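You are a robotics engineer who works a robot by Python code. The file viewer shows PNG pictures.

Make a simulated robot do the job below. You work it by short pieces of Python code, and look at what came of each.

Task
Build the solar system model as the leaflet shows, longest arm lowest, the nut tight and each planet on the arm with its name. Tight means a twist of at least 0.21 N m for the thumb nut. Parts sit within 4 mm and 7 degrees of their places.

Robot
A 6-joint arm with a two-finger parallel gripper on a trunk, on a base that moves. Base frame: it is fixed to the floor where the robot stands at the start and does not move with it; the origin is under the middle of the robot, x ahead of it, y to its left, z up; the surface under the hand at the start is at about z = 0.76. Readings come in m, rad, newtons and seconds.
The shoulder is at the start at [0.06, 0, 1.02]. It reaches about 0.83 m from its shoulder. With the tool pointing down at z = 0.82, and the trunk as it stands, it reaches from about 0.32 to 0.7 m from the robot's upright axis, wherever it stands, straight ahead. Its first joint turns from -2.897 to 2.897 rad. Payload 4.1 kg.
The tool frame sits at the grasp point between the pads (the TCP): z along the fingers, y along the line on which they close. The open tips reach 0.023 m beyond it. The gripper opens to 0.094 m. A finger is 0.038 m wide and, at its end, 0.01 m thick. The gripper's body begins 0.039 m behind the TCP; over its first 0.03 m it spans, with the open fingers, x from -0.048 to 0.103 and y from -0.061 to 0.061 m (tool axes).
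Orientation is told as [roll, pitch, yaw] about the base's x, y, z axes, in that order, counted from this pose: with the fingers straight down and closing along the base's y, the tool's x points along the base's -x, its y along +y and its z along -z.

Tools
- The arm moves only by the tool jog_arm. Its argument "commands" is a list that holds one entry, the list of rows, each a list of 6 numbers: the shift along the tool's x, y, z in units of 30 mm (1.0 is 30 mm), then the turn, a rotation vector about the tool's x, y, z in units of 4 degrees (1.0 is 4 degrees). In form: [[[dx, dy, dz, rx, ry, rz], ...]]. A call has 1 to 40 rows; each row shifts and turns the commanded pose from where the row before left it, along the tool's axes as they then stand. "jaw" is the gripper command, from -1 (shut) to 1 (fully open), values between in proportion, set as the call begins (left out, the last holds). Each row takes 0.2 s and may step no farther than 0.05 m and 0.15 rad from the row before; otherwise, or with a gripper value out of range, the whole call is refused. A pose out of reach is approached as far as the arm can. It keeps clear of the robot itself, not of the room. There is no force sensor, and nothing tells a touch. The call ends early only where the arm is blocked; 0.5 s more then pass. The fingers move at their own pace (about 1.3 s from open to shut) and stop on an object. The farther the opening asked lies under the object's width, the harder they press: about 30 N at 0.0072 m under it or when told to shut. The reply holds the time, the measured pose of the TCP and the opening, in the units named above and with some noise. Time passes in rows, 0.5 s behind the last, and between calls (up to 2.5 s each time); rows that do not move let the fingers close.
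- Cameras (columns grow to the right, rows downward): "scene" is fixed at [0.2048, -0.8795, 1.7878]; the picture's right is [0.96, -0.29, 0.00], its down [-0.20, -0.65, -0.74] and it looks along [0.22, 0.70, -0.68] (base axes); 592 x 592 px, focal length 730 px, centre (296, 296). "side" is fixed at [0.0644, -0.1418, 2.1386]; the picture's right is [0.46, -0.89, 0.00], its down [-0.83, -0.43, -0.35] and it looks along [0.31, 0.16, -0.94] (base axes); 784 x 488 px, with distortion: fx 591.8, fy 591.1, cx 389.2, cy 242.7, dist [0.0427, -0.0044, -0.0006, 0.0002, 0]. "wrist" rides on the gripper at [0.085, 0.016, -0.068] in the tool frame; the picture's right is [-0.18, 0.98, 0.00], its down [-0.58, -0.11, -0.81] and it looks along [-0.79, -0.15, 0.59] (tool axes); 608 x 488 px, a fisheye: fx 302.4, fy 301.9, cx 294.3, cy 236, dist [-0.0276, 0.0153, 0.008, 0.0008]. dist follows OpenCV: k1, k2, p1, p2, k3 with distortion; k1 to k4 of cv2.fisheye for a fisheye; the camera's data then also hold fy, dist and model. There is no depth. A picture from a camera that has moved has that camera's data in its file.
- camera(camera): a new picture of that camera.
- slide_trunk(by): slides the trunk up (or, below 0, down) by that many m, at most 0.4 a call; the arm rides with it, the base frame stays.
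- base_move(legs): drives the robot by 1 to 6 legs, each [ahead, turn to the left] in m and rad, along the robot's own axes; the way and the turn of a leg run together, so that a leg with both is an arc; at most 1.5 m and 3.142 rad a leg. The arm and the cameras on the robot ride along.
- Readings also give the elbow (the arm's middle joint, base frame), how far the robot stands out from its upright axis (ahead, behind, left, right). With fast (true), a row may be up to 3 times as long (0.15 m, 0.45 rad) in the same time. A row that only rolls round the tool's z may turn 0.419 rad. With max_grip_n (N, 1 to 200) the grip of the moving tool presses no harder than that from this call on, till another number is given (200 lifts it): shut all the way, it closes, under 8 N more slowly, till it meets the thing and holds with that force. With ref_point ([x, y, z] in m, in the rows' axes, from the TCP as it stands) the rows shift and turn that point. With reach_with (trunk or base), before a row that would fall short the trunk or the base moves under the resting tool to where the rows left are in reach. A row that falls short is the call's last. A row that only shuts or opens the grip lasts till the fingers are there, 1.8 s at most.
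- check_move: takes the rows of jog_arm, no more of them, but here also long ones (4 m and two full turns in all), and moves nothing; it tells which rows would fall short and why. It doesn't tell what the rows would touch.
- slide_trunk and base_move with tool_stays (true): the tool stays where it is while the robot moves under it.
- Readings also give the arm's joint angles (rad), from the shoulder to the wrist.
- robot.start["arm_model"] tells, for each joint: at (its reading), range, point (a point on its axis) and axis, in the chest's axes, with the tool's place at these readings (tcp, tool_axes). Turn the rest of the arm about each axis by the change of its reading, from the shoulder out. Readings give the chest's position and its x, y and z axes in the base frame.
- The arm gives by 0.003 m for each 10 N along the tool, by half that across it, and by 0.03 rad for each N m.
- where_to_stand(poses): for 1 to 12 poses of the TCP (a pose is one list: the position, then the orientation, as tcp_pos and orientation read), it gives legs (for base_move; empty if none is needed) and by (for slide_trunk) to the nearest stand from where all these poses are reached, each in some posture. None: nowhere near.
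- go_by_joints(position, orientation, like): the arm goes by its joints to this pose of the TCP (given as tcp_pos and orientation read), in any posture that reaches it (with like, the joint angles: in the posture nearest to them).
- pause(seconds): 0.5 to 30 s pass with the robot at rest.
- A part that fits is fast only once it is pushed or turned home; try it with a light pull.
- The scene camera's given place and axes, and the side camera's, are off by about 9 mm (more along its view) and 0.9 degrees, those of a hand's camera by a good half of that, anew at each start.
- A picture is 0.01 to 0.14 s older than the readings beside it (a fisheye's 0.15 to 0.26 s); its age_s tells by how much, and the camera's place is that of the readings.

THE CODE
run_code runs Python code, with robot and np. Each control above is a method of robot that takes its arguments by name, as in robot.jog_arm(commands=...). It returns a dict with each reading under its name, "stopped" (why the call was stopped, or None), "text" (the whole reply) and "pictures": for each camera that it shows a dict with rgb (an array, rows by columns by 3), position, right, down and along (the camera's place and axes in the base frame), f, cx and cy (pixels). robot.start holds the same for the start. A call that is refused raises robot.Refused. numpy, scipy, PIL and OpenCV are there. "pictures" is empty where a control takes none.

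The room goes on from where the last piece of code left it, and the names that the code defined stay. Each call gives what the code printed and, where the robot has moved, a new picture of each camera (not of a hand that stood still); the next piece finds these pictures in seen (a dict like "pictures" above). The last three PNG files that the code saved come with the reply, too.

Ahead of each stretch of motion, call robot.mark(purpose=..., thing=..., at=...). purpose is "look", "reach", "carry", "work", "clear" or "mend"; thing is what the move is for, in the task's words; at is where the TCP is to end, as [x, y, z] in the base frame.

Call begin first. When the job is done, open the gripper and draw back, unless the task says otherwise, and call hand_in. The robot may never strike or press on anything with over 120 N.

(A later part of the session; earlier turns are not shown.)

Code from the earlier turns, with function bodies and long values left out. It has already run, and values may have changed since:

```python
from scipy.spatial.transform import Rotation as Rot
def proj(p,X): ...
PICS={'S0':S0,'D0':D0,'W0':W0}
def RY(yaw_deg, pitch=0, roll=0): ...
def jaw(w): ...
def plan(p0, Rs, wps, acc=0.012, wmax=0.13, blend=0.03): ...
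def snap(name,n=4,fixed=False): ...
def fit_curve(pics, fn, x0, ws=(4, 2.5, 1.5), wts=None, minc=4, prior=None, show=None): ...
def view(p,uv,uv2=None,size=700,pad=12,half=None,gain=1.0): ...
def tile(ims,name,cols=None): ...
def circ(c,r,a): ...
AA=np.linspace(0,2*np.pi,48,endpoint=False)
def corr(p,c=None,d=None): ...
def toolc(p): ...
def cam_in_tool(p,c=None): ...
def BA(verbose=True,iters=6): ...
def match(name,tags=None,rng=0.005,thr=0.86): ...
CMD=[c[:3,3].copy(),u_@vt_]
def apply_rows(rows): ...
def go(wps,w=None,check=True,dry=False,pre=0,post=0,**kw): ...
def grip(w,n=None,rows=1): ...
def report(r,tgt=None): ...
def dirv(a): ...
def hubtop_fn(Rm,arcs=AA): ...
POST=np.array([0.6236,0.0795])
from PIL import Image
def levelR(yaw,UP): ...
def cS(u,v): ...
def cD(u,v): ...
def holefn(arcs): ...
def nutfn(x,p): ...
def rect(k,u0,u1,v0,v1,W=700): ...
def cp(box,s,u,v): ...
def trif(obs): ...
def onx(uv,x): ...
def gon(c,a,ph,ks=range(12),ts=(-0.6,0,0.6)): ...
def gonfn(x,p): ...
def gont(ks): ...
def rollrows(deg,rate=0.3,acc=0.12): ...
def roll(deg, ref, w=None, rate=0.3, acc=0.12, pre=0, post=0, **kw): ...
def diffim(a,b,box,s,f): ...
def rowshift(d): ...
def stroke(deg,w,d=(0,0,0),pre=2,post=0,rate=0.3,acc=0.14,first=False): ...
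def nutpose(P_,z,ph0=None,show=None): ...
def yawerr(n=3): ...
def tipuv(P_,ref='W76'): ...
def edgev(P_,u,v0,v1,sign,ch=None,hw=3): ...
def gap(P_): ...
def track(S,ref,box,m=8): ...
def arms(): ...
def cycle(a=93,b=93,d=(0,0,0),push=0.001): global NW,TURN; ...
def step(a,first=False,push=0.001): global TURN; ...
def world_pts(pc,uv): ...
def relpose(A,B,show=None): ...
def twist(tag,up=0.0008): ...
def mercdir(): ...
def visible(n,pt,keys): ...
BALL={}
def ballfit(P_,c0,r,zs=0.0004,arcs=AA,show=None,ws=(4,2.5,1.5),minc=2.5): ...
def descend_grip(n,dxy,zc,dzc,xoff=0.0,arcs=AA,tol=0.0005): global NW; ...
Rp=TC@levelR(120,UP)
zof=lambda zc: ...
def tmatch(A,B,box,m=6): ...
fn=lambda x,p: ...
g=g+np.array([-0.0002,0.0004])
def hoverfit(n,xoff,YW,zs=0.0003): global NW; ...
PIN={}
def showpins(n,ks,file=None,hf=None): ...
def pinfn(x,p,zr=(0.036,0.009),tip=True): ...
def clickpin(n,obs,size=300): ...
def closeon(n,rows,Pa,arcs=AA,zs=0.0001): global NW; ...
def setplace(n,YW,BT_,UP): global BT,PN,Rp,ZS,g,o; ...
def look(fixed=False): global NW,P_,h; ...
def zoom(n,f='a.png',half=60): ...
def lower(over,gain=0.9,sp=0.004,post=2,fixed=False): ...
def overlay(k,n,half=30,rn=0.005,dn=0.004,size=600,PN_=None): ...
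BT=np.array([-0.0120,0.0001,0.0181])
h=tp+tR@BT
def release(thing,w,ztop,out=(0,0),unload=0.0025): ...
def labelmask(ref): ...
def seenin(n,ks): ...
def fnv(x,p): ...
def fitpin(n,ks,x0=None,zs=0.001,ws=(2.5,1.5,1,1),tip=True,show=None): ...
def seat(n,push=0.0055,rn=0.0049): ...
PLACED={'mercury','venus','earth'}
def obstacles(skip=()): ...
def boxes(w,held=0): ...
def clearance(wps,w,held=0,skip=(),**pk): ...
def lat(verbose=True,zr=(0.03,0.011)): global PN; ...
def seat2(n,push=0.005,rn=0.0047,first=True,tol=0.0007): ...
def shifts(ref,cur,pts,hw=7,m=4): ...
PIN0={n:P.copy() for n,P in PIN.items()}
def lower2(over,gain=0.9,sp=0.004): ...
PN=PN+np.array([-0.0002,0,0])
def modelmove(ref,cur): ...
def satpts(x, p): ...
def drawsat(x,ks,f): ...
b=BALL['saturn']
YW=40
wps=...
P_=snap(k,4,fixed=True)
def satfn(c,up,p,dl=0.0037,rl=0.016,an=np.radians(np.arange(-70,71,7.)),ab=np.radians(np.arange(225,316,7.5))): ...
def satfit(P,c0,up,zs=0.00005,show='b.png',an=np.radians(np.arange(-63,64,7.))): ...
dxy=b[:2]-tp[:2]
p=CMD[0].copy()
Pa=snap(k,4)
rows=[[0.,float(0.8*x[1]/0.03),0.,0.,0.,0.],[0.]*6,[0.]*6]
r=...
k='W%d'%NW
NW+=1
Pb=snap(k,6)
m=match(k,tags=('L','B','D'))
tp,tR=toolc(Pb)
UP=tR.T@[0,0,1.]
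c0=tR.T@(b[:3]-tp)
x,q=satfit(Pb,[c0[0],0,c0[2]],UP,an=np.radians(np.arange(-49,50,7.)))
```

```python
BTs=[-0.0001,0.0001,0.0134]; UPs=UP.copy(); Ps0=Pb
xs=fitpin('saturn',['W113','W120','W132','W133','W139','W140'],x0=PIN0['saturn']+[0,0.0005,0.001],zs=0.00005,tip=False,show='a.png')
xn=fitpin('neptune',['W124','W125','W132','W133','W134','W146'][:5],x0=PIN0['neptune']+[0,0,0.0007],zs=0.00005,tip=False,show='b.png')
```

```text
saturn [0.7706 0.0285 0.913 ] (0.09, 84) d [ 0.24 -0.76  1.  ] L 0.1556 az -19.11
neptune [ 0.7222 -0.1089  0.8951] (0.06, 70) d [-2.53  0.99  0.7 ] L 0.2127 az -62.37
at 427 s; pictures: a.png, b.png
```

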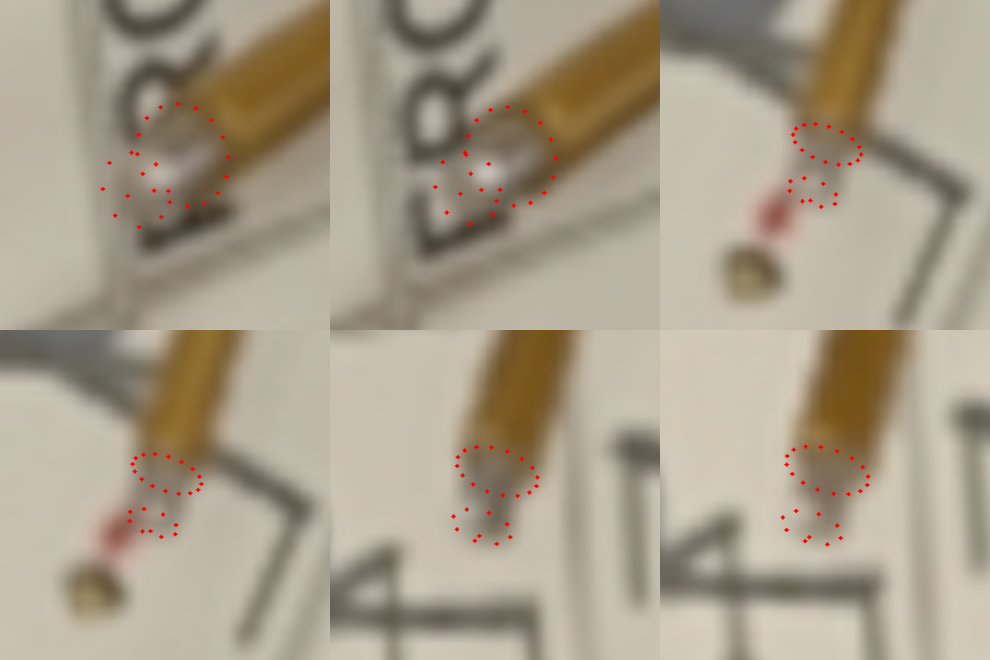

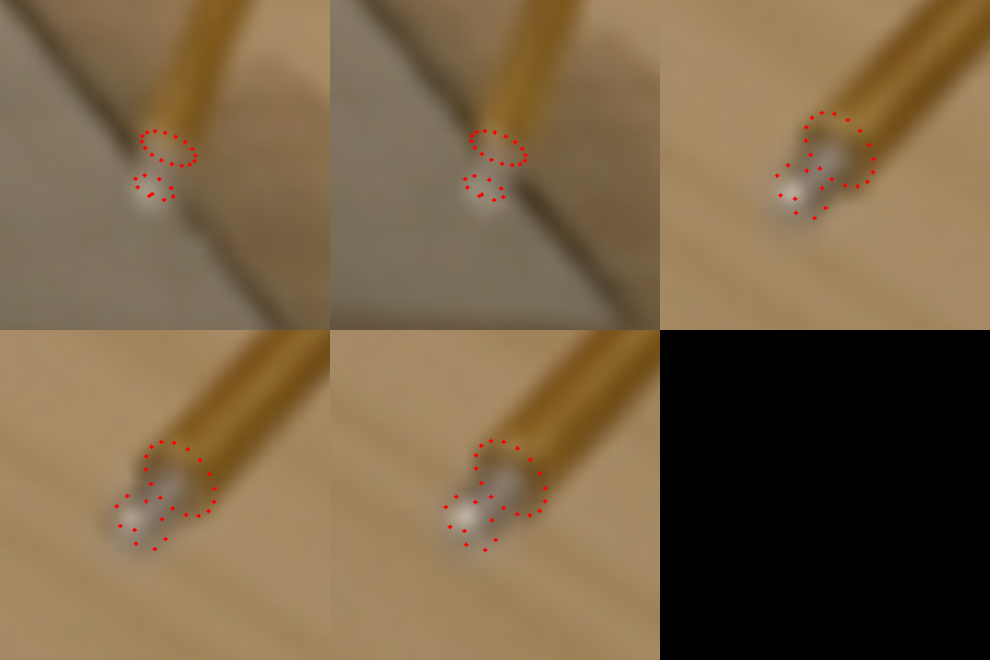

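```python
def rotp(P,a): return np.append(POST+Rot.from_euler('z',a,degrees=True).as_matrix()[:2,:2]@(P[:2]-POST),P[2])
PIN['saturn']=rotp(np.array([xs[0],xs[1],0.9128]),0.39); PIN['neptune']=rotp(xn,0.39)
setplace('saturn',35,BTs,UPs)
p=CMD[0].copy(); zh=zof(ZS+0.018)-0.003
wps=[(p+[0,0,0.014],None,0.008,0.004),(p+[0.008,0.004,0.11],None,0.035,0.04),(np.array([0.66,-0.07,zh+0.018]),Rp,0.04,0.05),(np.array([g[0]-0.012,g[1]-0.012,zh+0.010]),Rp,0.04,0.015),(np.array([g[0]+0.002,g[1]+0.0005,zh]),Rp,0.015)]
clearance(wps,0.0305,0.016,skip=('saturn',))
print(robot.check_move(commands=[plan(CMD[0],CMD[1],wps+[(np.array([g[0]+0.004,g[1],zof(ZS)-0.008]),Rp,0.015)])[0]])['text'])
```

```text
16 rows; nearest: [((0.0427, 1), ('finger', 'uranus on board')), ((0.0453, 0), ('body', 'uranus on board')), ((0.0505, 11), ('body', 'mercury')), ((0.056, 8), ('body', 'earth')), ((0.0562, 0), ('held', 'uranus on board')), ((0.0565, 0), ('box', 'uranus on board'))]
every row is in reach
at 427 s; pictures: scene, wrist, side
```

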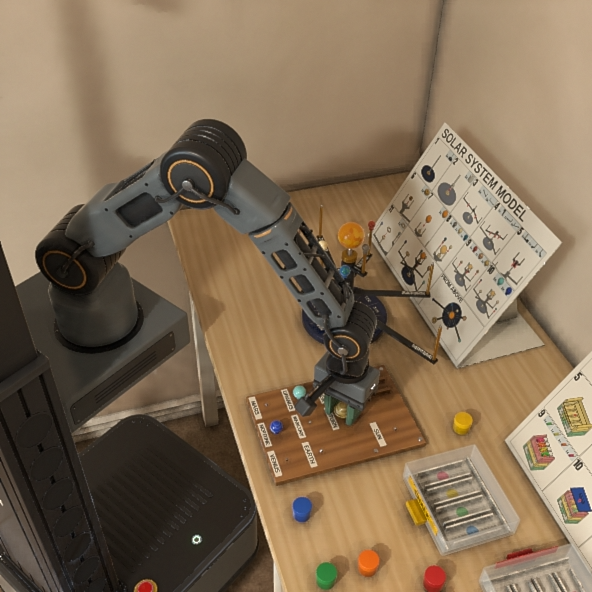

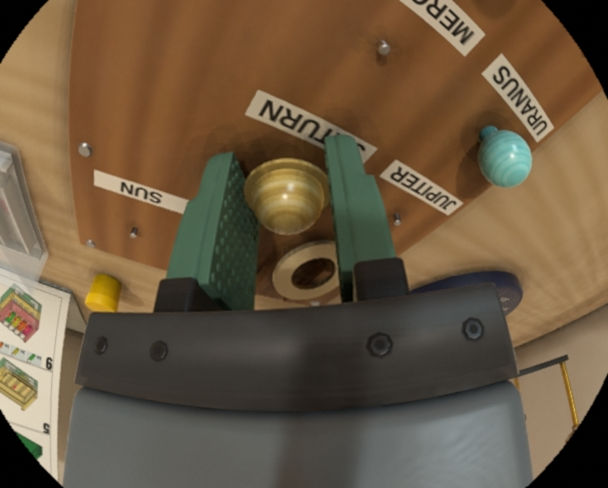

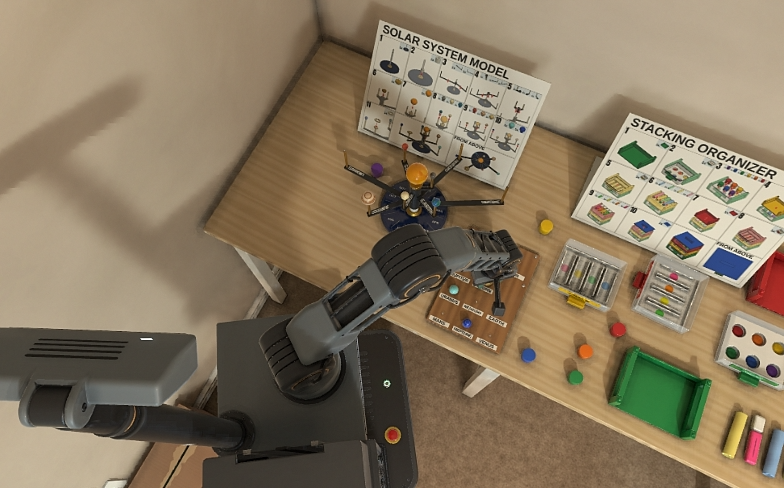

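```python
robot.mark(purpose='carry',thing='Saturn',at=[float(g[0]),float(g[1]),float(zof(ZS))])
r=go(wps,post=2)
k=look(True); lat(); Image.fromarray(overlay(k,'saturn',half=60,size=1000,rn=0.0047)).save('a.png')
x,q=satfit(P_,BT,UPs,an=np.radians(np.arange(-49,50,7.))); print(np.round(x*1000,2),q)
```

```text
t 430.7 pos [0.7709 0.032  0.9564] ori [-0.27  0.18 35.28] open 0.0305 | err mm [-2.06  2.04  2.72] deg [-0.34 -0.19  0.29] q [0.709, 0.972, 0.0, 0.805, -0.005, 1.363, -0.735] chest z 1.0195
W156 12 ori [-0.32  0.24 35.27] off pin mm [-0.23  1.88] over seat 17.87 kin [ 0.2  0.6 -0.2]
   lateral refit mm 0.49 (0.07, 14) off pin [-0.05  1.43]
[ 0.83 -0.   13.4 ] (0.16, 16)
at 431 s; pictures: scene, wrist, side, a.png, b.png
```

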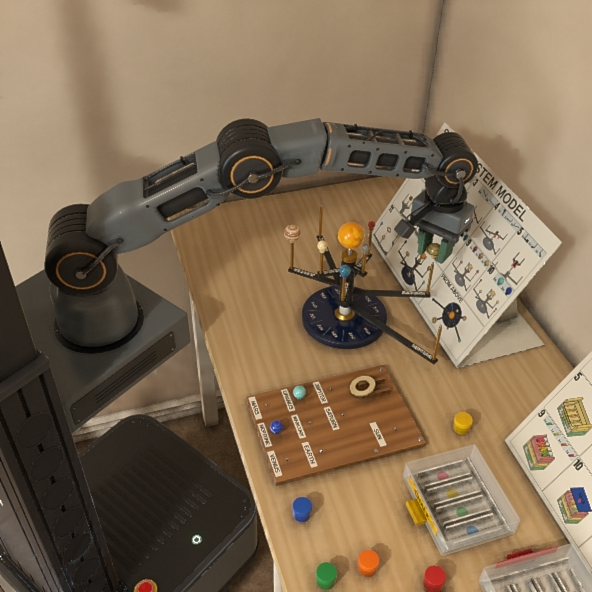

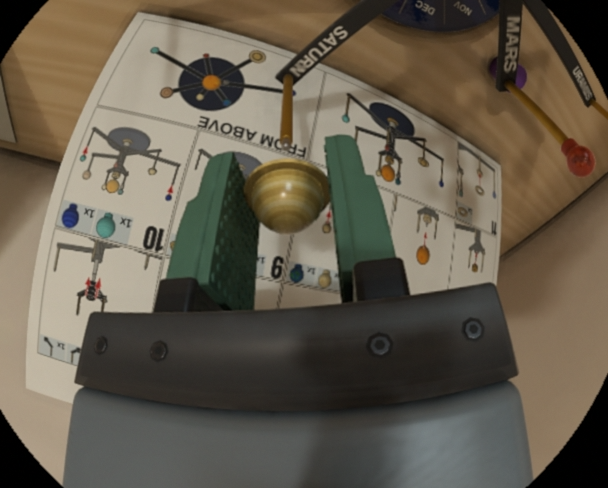

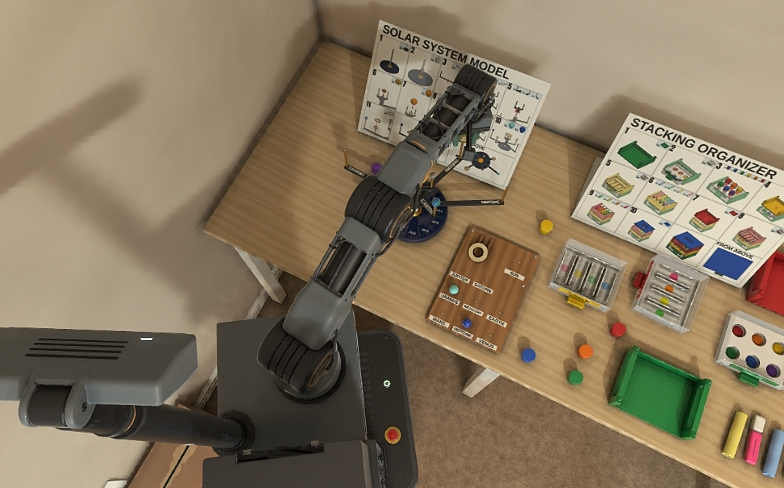

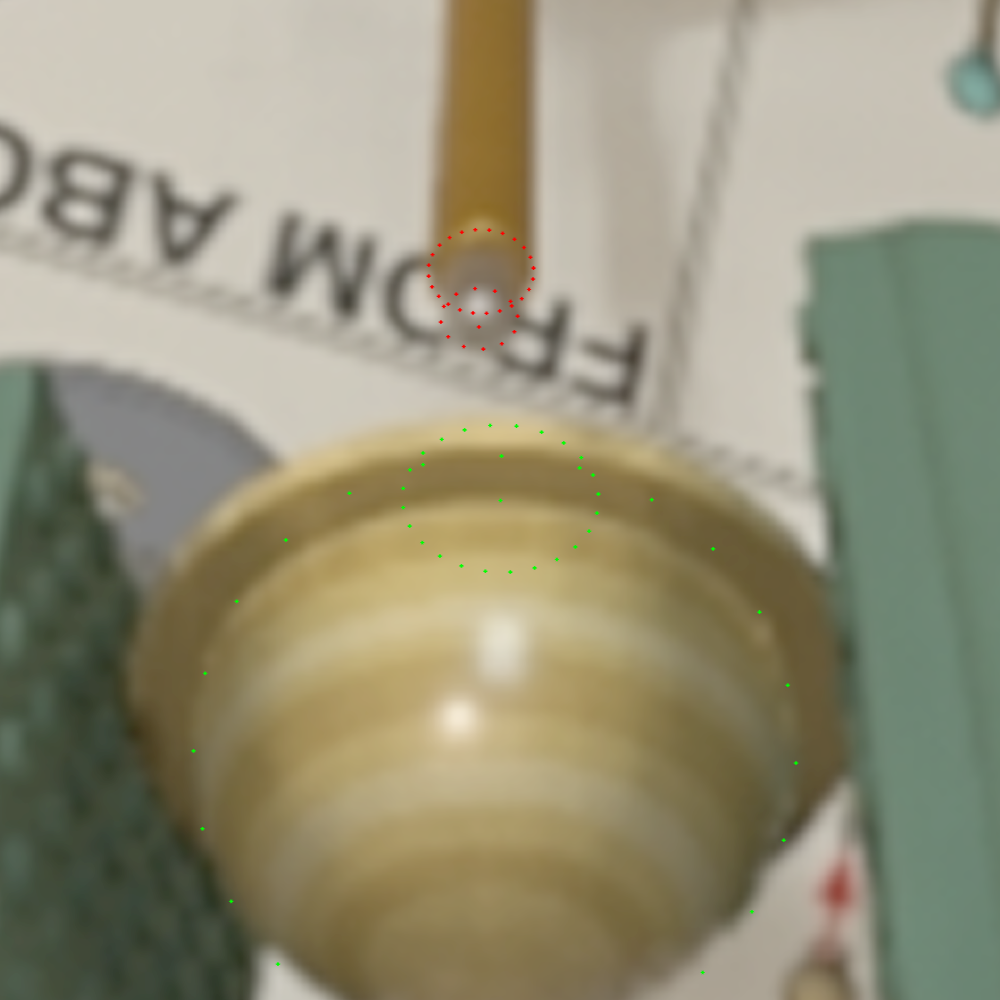

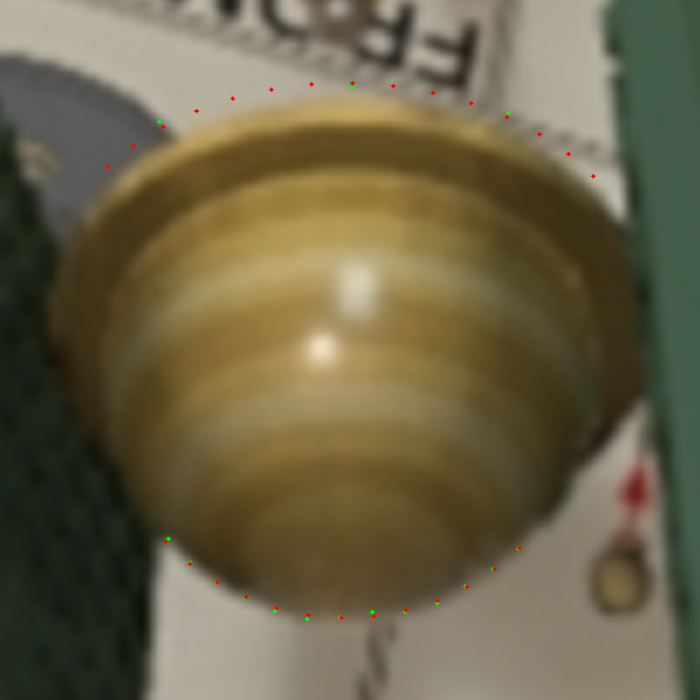

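```python
for box in [(272,160,304,182),(265,175,310,192),(272,205,304,228)]: print(track(P_,Ps0,box,4))
tile([view(P,proj(cam_in_tool(Pb),BT[None]),size=700,half=50,gain=1.5) for P in (Ps0,P_)],'a.png',cols=2)
S_=PICS['S'+k[1:]]; pc=corr(S_); A=AA[::3]
Image.fromarray(view(pc,proj(pc,np.array([PN,PN-[0,0,0.005],PN-[0,0,0.03]])),proj(pc,np.vstack([circ(h-[0,0,0.003],0.016,A)[0],h-[0,0,0.017]])),size=800,half=30,gain=1.3)).save('b.png')
```

```text
(0.125, 0.25, 0.96)
(-1.875, -0.5, 0.97)
(-0.375, -0.375, 0.98)
at 431 s; pictures: a.png, b.png
```

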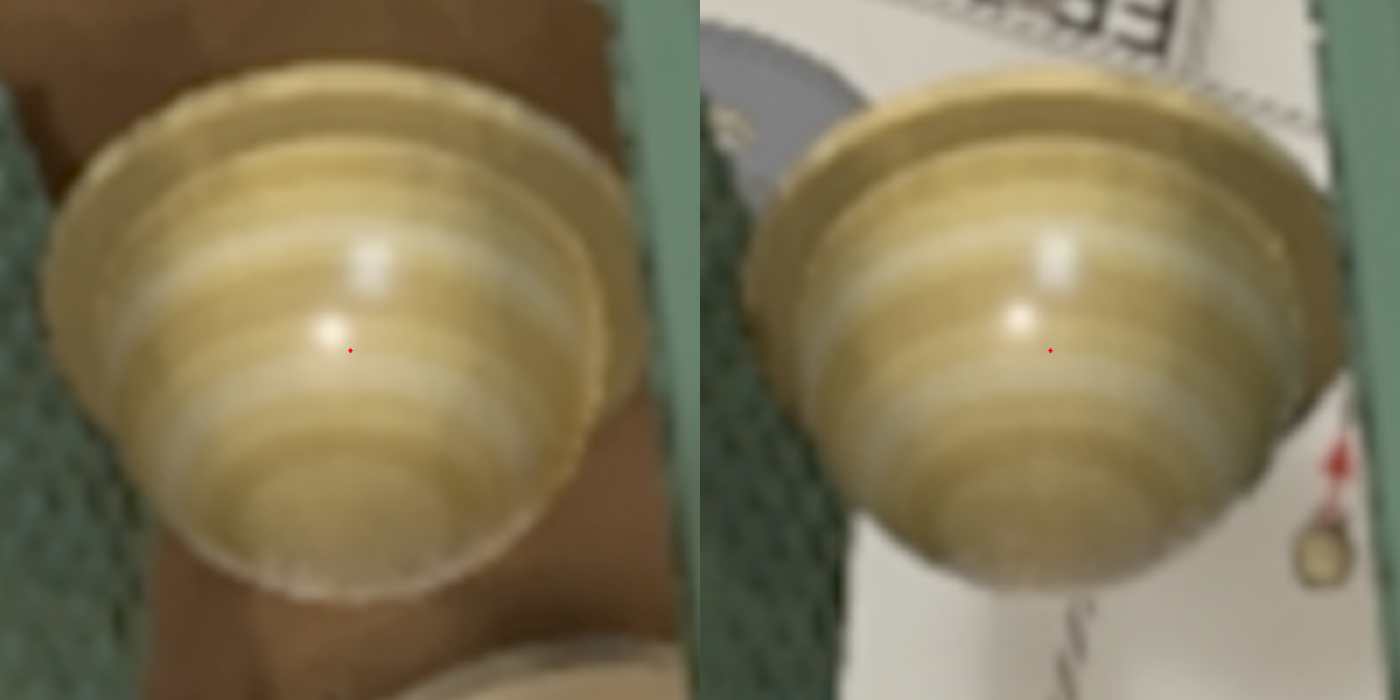

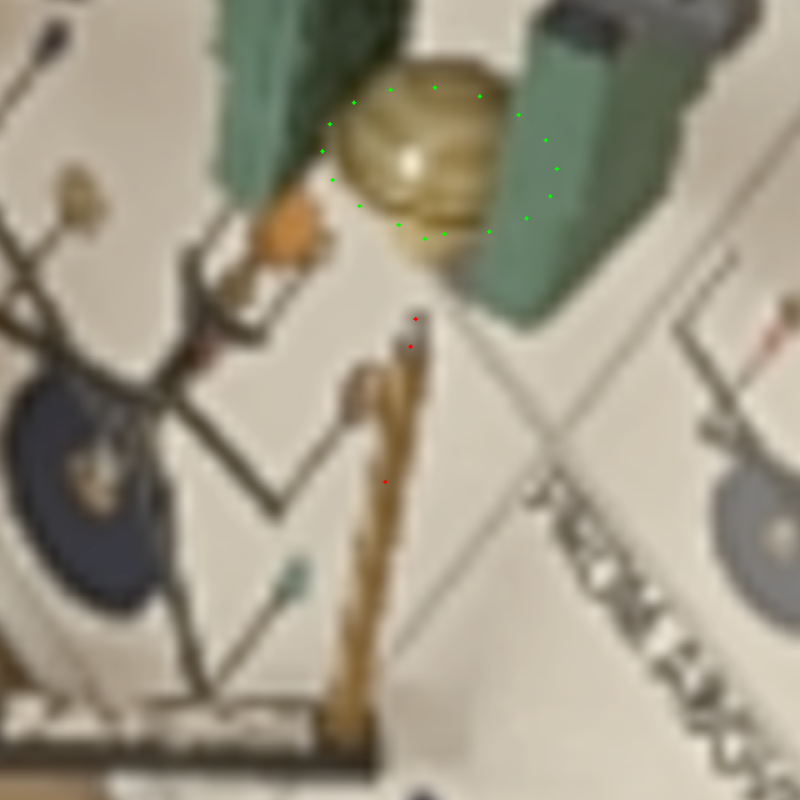

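```python
PN=PN-np.append(0.0002*dirv(35),0); ZR=(0.036,0.016)
k=lower2(0.007); ims=[overlay(k,'saturn',half=45,size=700,rn=0.0047)]
if np.linalg.norm(h[:2]-PN[:2])<0.0008 and h[2]-ZS>0.004:
    k=lower2(0.0022,0.6,0.002); ims.append(overlay(k,'saturn',half=45,size=700,rn=0.0047))
tile(ims,'b.png',cols=2)
```

```text
t 432.0 pos [0.7696 0.0287 0.9445] ori [-0.32  0.18 35.34] open 0.0305 | err mm [-3.26  0.15  1.7 ] deg [-0.38 -0.22  0.34] q [0.712, 0.972, 0.0, 0.834, -0.005, 1.333, -0.738] chest z 1.0195
W157 12 ori [-0.28  0.11 35.32] off pin mm [-1.01 -0.92] over seat 6.69 kin [ 0.  -0.2 -0.9]
   lateral refit mm -0.29 (0.07, 14) off pin [-1.12 -0.65]
at 432 s; pictures: scene, wrist, side, b.png
```

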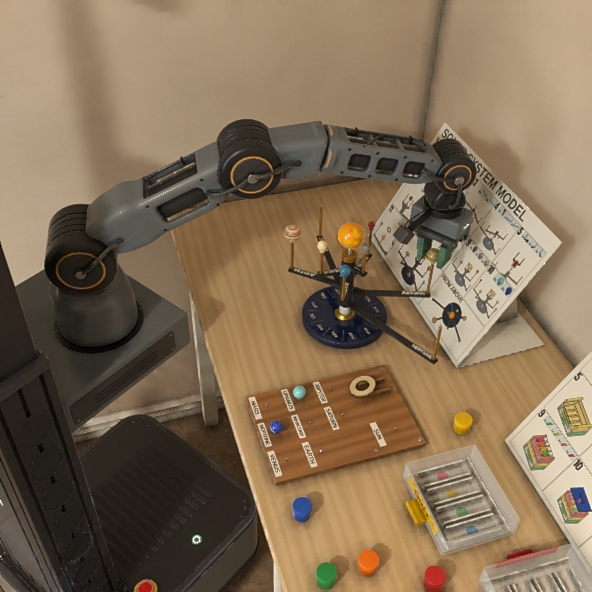

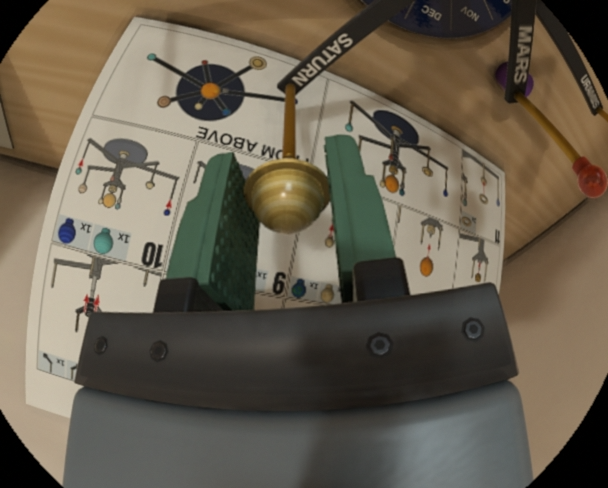

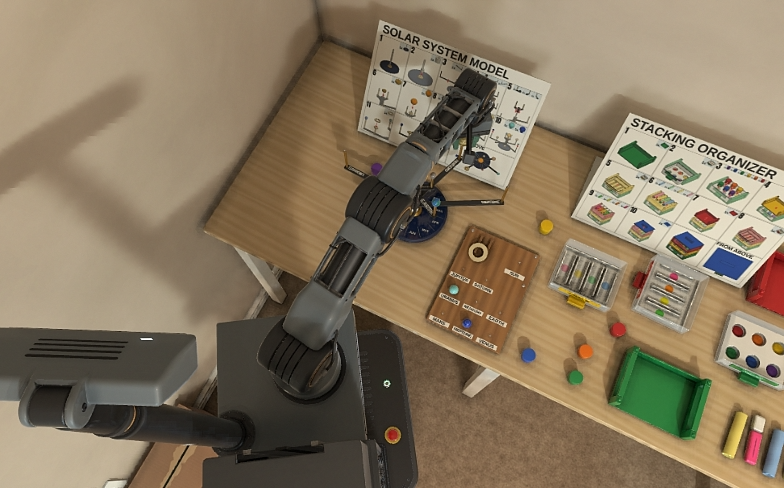

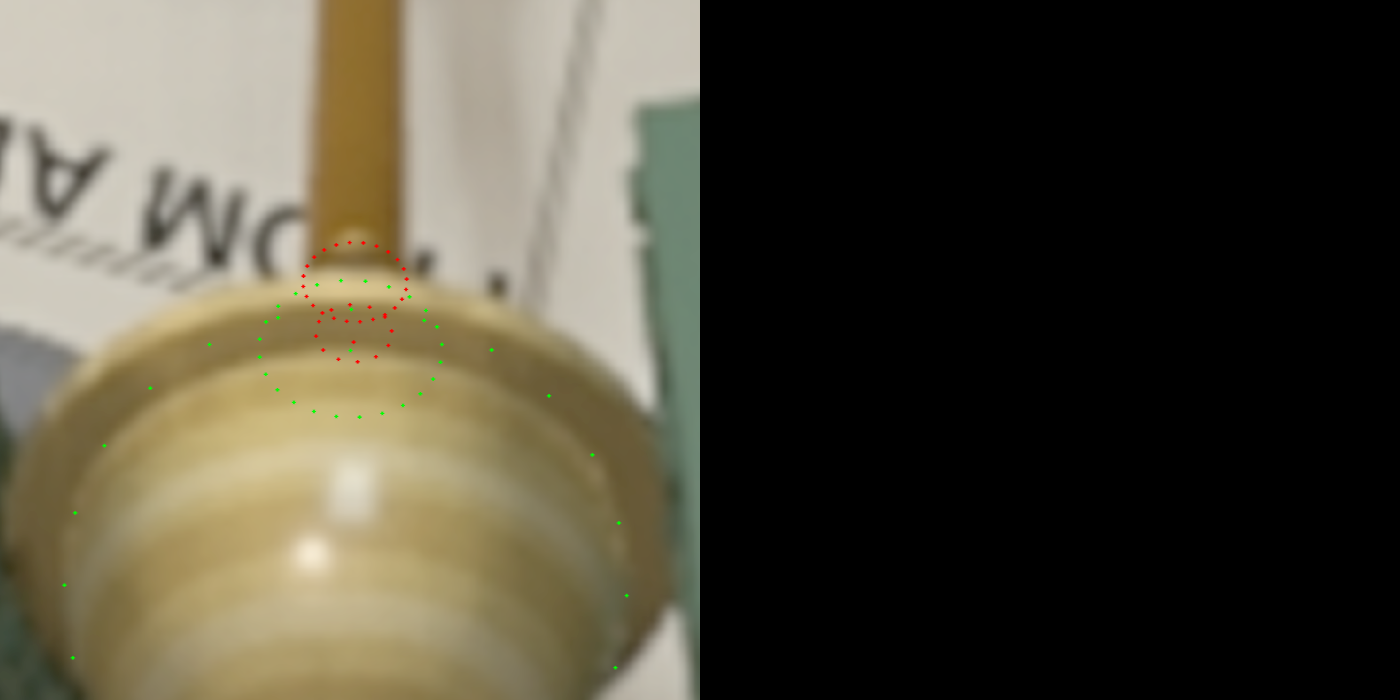

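```python
k=lower2(0.003,0.62,0.002); ims=[overlay(k,'saturn',half=45,size=700,rn=0.0047)]
tile(ims,'b.png',cols=2)
```

```text
t 433.1 pos [0.7703 0.029  0.9441] ori [-0.42  0.18 35.38] open 0.0305 | err mm [-3.32  0.1   5.  ] deg [-0.46 -0.27  0.38] q [0.712, 0.977, 0.0, 0.833, -0.005, 1.328, -0.738] chest z 1.0196
W158 12 ori [-0.41  0.19 35.23] off pin mm [-0.39 -0.66] over seat 4.74 kin [-0.1  0.1  0.7]
   lateral refit mm 0.23 (0.12, 14) off pin [-0.3  -0.88]
at 433 s; pictures: scene, wrist, side, b.png
```

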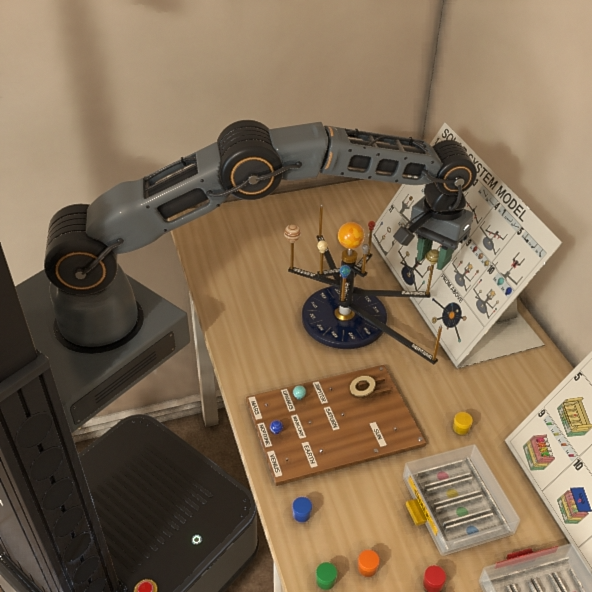

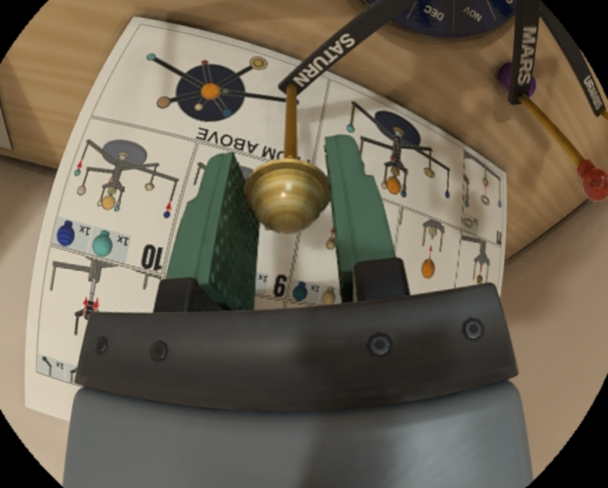

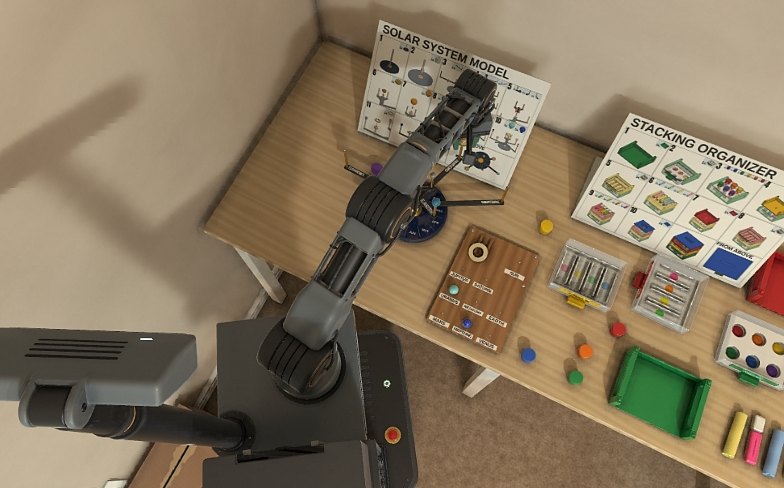

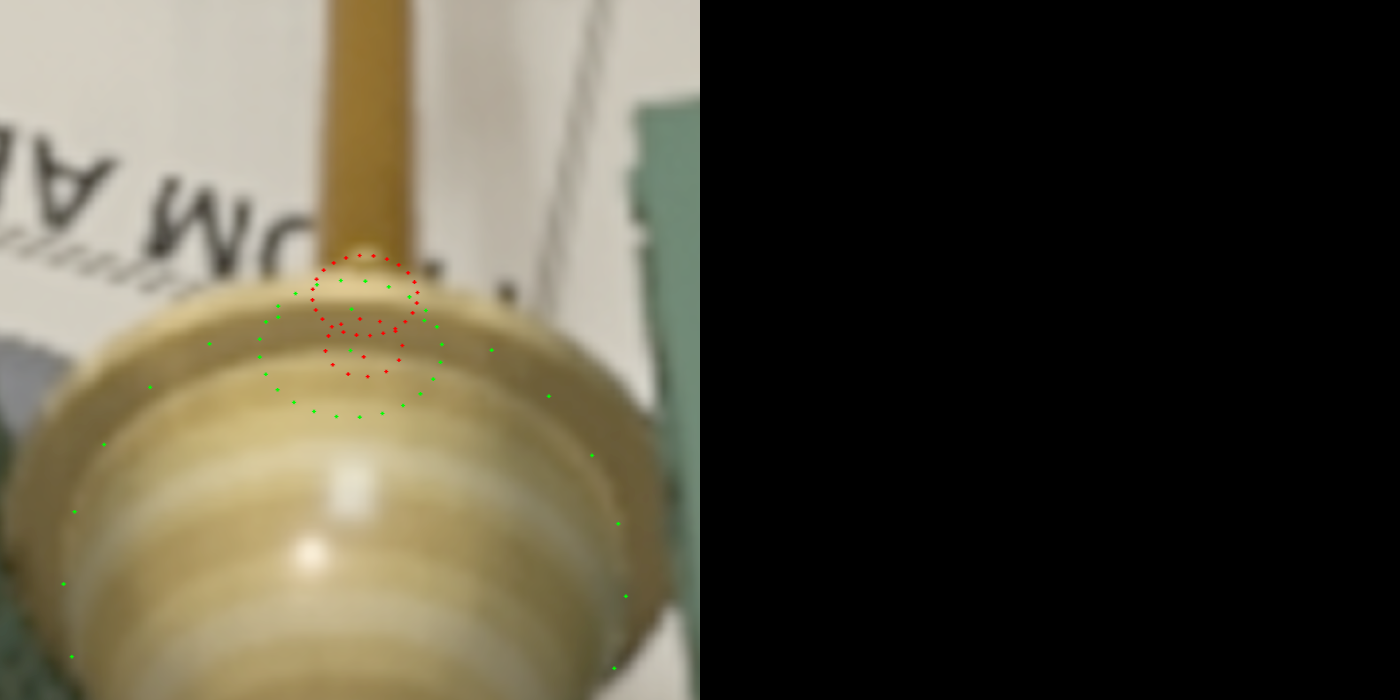

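```python
p=CMD[0].copy(); p+=np.array([0.0002,0.0007,0.0003]); go([(p,Rp,0.002)],post=2); k=look(); lat(zr=ZR); Image.fromarray(overlay(k,'saturn',half=45,size=700,rn=0.0047)).save('b.png'); print(track(P_,Ps0,(272,160,304,182),4),track(P_,Ps0,(272,205,304,228),4))
```

```text
t 433.8 pos [0.7709 0.0303 0.9434] ori [-0.31  0.25 35.21] open 0.0305 | err mm [-2.86  0.64  3.98] deg [-0.41 -0.15  0.22] q [0.71, 0.979, 0.0, 0.831, -0.007, 1.33, -0.737] chest z 1.0195
W159 12 ori [-0.39  0.31 35.2 ] off pin mm [ 0.07 -0.24] over seat 4.58 kin [0.2 0.7 0.1]
   lateral refit mm 0.06 (0.04, 14) off pin [ 0.1  -0.29]
(-0.5, 0.25, 0.95) (-0.375, -0.375, 0.98)
at 434 s; pictures: scene, wrist, side, b.png
```

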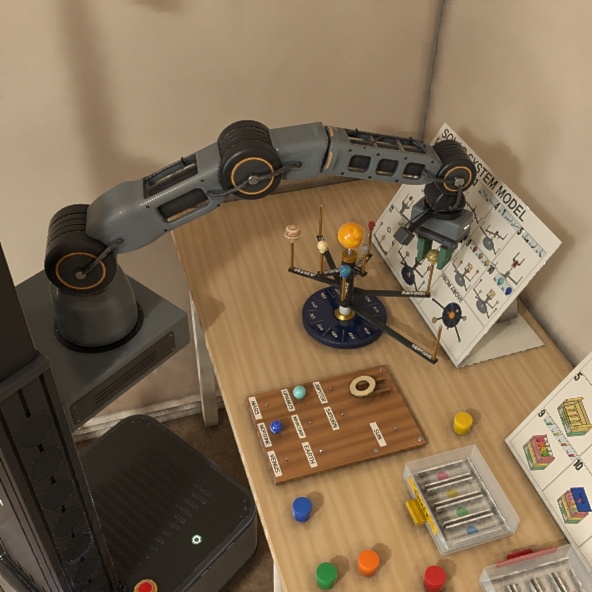

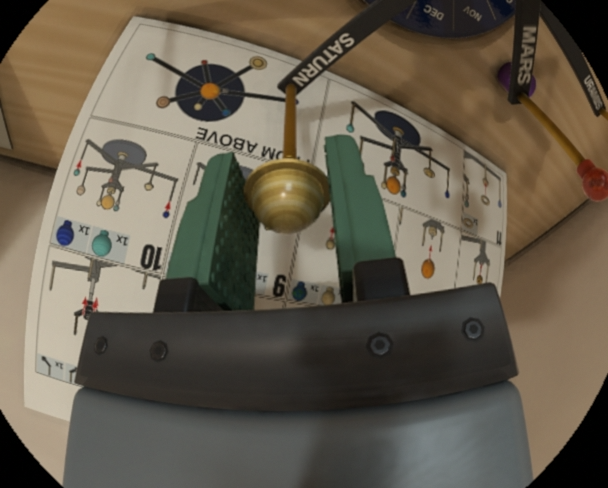

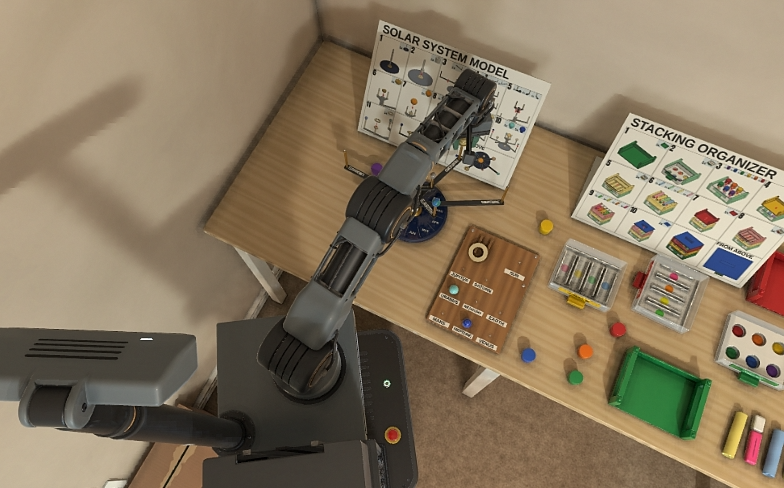

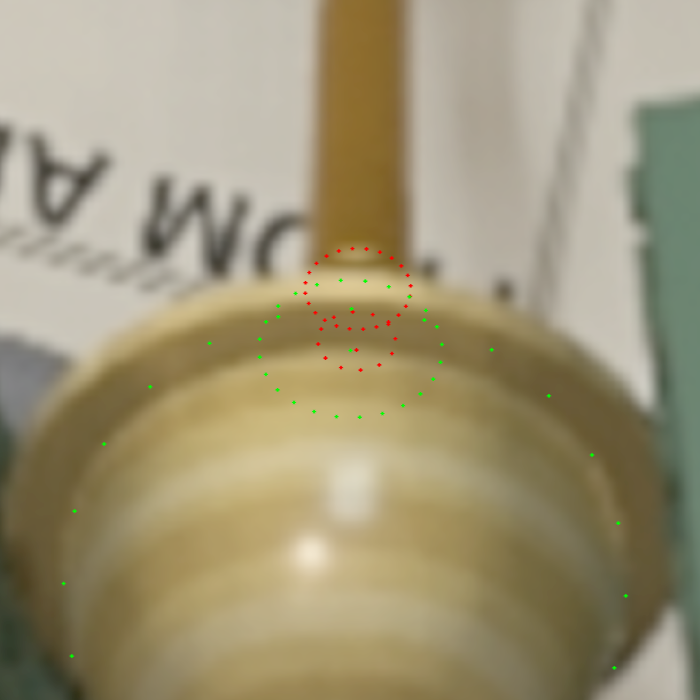

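```python
p=CMD[0].copy(); p+=np.array([-0.0001,0.0002,-0.002]); go([(p,Rp,0.002)],post=2); k=look(True); lat(zr=ZR); Image.fromarray(overlay(k,'saturn',half=45,size=700,rn=0.0047)).save('b.png'); print(track(P_,Ps0,(272,160,304,182),4),track(P_,Ps0,(272,205,304,228),4)); modelmove(PICS['S156'],PICS['S'+k[1:]])
```

```text
t 434.7 pos [0.7717 0.0296 0.9404] ori [-0.39  0.21 35.3 ] open 0.0305 | err mm [-2.02 -0.19  2.96] deg [-0.45 -0.23  0.3 ] q [0.71, 0.981, 0.0, 0.834, -0.005, 1.325, -0.738] chest z 1.0195
W160 12 ori [-0.32  0.16 35.31] off pin mm [0.75 0.11] over seat 2.18 kin [ 0.3 -0.3 -0.5]
   lateral refit mm -0.29 (0.09, 14) off pin [0.64 0.38]
(-0.625, 0.125, 0.96) (-0.375, -0.375, 0.98)
   model px {'neptune': (-0.125, 0.125, 0.98), 'uranus': (0.125, -0.125, 0.99), 'jupiter': (0.125, 0.0, 0.99), 'saturn': (0.0, 0.125, 0.99), 'sun': (0.0, 0.0, 1.0), 'dial': (0.0, 0.0, 1.0)}
at 435 s; pictures: scene, wrist, side, b.png
```

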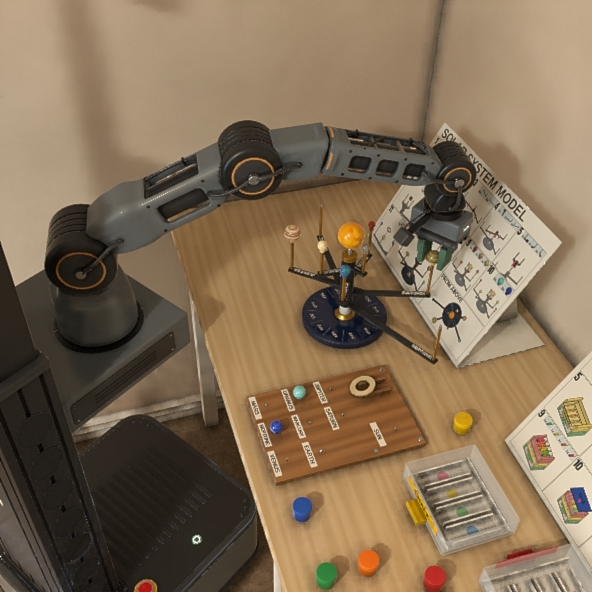

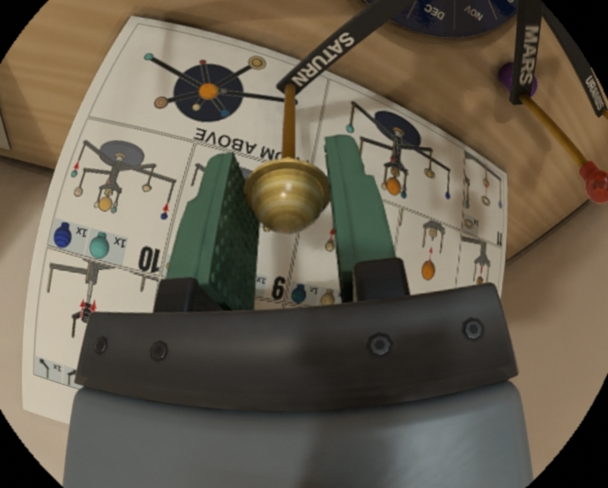

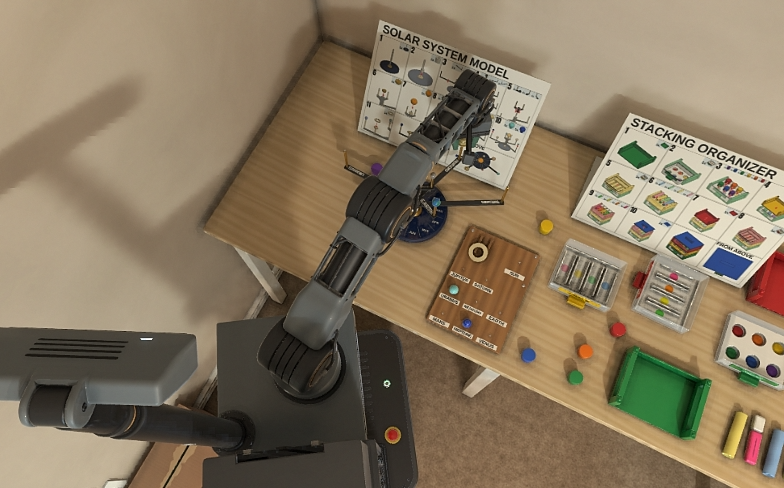

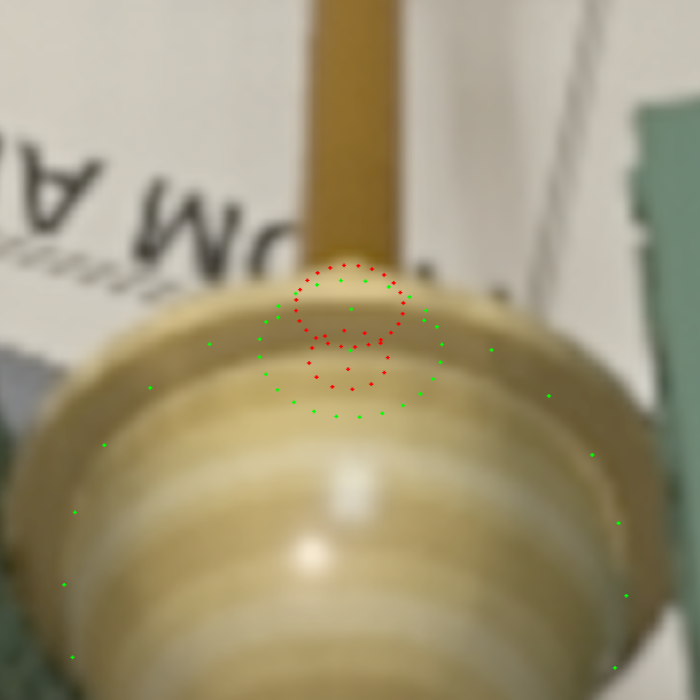

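```python
p=CMD[0].copy(); p+=np.array([-0.0002,0.0,-0.0048]); go([(p,Rp,0.002)],post=2); k=look(True); lat(zr=(0.045,0.022)); Image.fromarray(overlay(k,'saturn',half=45,size=700,rn=0.0047)).save('b.png'); print(track(P_,Ps0,(272,160,304,182),4),track(P_,Ps0,(272,205,304,228),4)); modelmove(PICS['S156'],PICS['S'+k[1:]])
```

```text
t 435.8 pos [0.7707 0.0298 0.9373] ori [-0.44 -0.02 35.11] open 0.0305 | err mm [-2.84 -0.05  4.61] deg [-0.37 -0.45  0.11] q [0.71, 0.983, 0.0, 0.84, -0.005, 1.314, -0.737] chest z 1.0196
W161 12 ori [-0.49 -0.07 35.2 ] off pin mm [0.45 0.32] over seat -0.97 kin [-0.5 -0.1 -0.5]
   lateral refit mm -0.03 (0.07, 14) off pin [0.44 0.35]
(-0.625, 0.25, 0.95) (-0.125, -0.375, 0.98)
   model px {'neptune': (-0.375, 0.125, 0.97), 'uranus': (0.125, -0.125, 0.99), 'jupiter': (0.125, 0.0, 0.99), 'saturn': (0.0, 0.125, 0.99), 'sun': (0.0, 0.0, 1.0), 'dial': (0.0, 0.0, 1.0)}
at 436 s; pictures: scene, wrist, side, b.png
```

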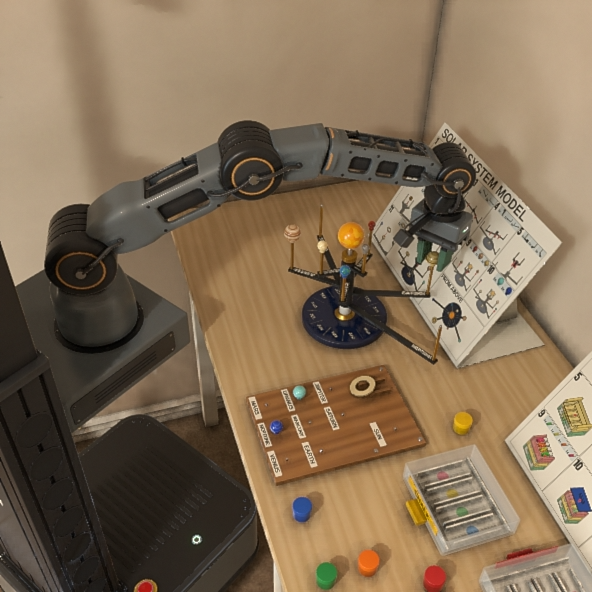

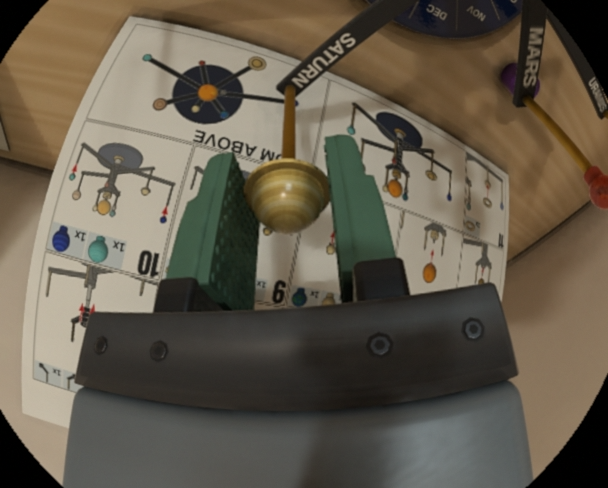

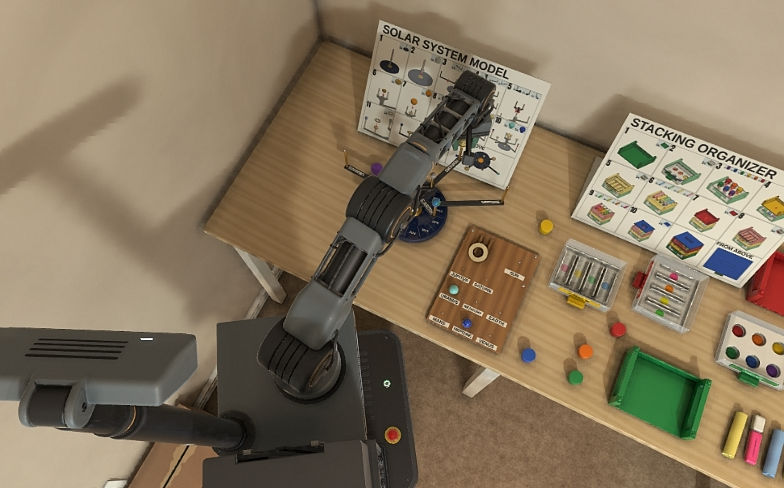

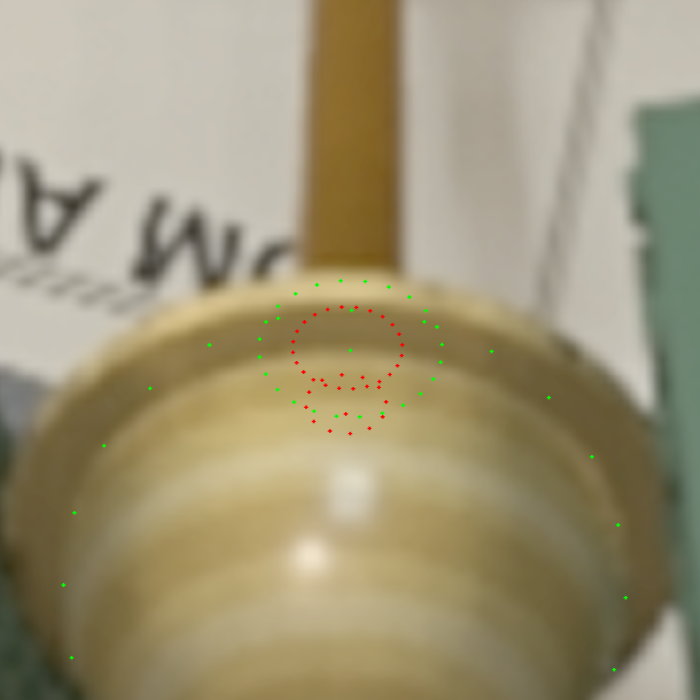

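```python
release('Saturn',0.044,0.975,out=(-0.001,0.0)); PLACED.add('saturn'); PIN['saturn']=PN.copy()
kS='W%d'%NW; NW+=1; snap(kS,6)
b=BALL['uranus']; YW=20
wps=[(np.array([0.70,-0.04,0.995]),RY(32),0.04,0.04),(np.array([0.53,-0.09,0.97]),RY(22),0.04,0.05),(np.array([b[0],b[1],0.89]),RY(YW),0.04,0.03),(np.array([b[0],b[1],0.836]),RY(YW),0.02)]
clearance(wps,0.044)
```

```text
t 438.0 pos [0.7686 0.0303 0.978 ] ori [-0.42 -0.07 35.23] open 0.0444 | err mm [-3.89  0.47  3.02] deg [-0.31 -0.47  0.23] q [0.71, 0.946, 0.0, 0.787, -0.003, 1.403, -0.737] chest z 1.0195
15 rows; nearest: [((0.0175, 0), ('finger', 'saturn')), ((0.0233, 14), ('finger', 'uranus on board')), ((0.0375, 6), ('finger', 'earth')), ((0.0558, 5), ('finger', 'mercury')), ((0.0632, 7), ('body', 'earth')), ((0.0647, 8), ('box', 'earth'))]
at 438 s; pictures: scene, wrist, side
```

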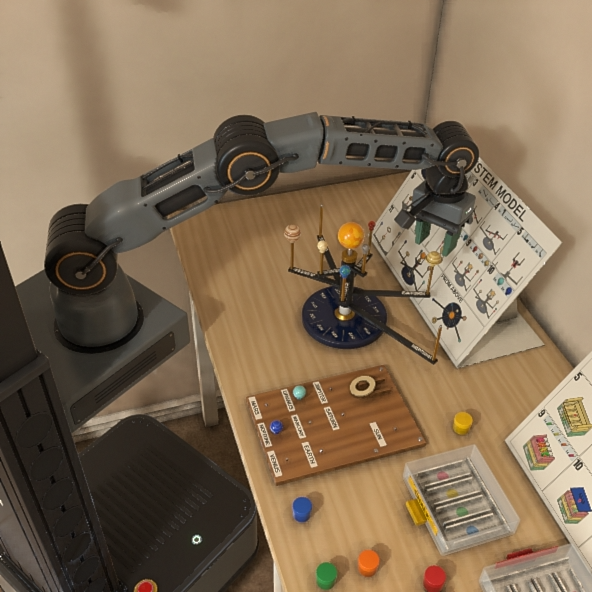

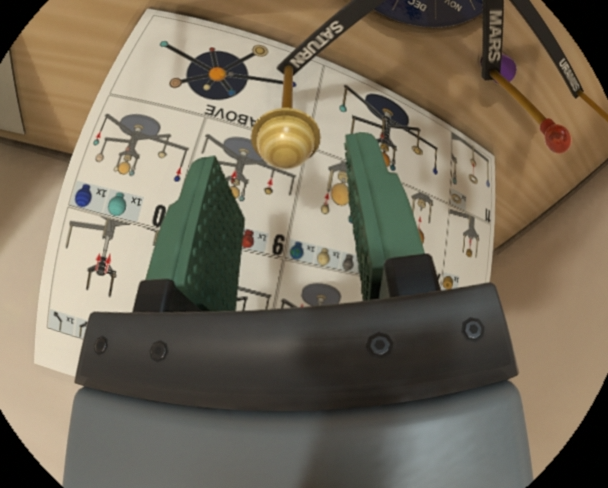

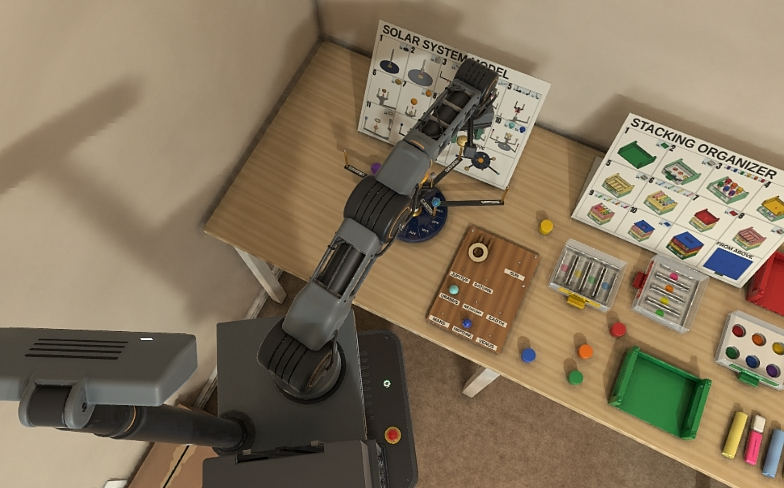

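```python
im=PICS['W156']['rgb']; 
a=Image.fromarray(im[20:140,130:300]).rotate(180).resize((1190,840),Image.BICUBIC); a.save('a.png')
im=PICS['W145']['rgb']; a=Image.fromarray(im[85:200,230:480]).rotate(180).resize((1500,690),Image.BICUBIC); a.save('b.png')
```

```text
at 438 s; pictures: a.png, b.png
```

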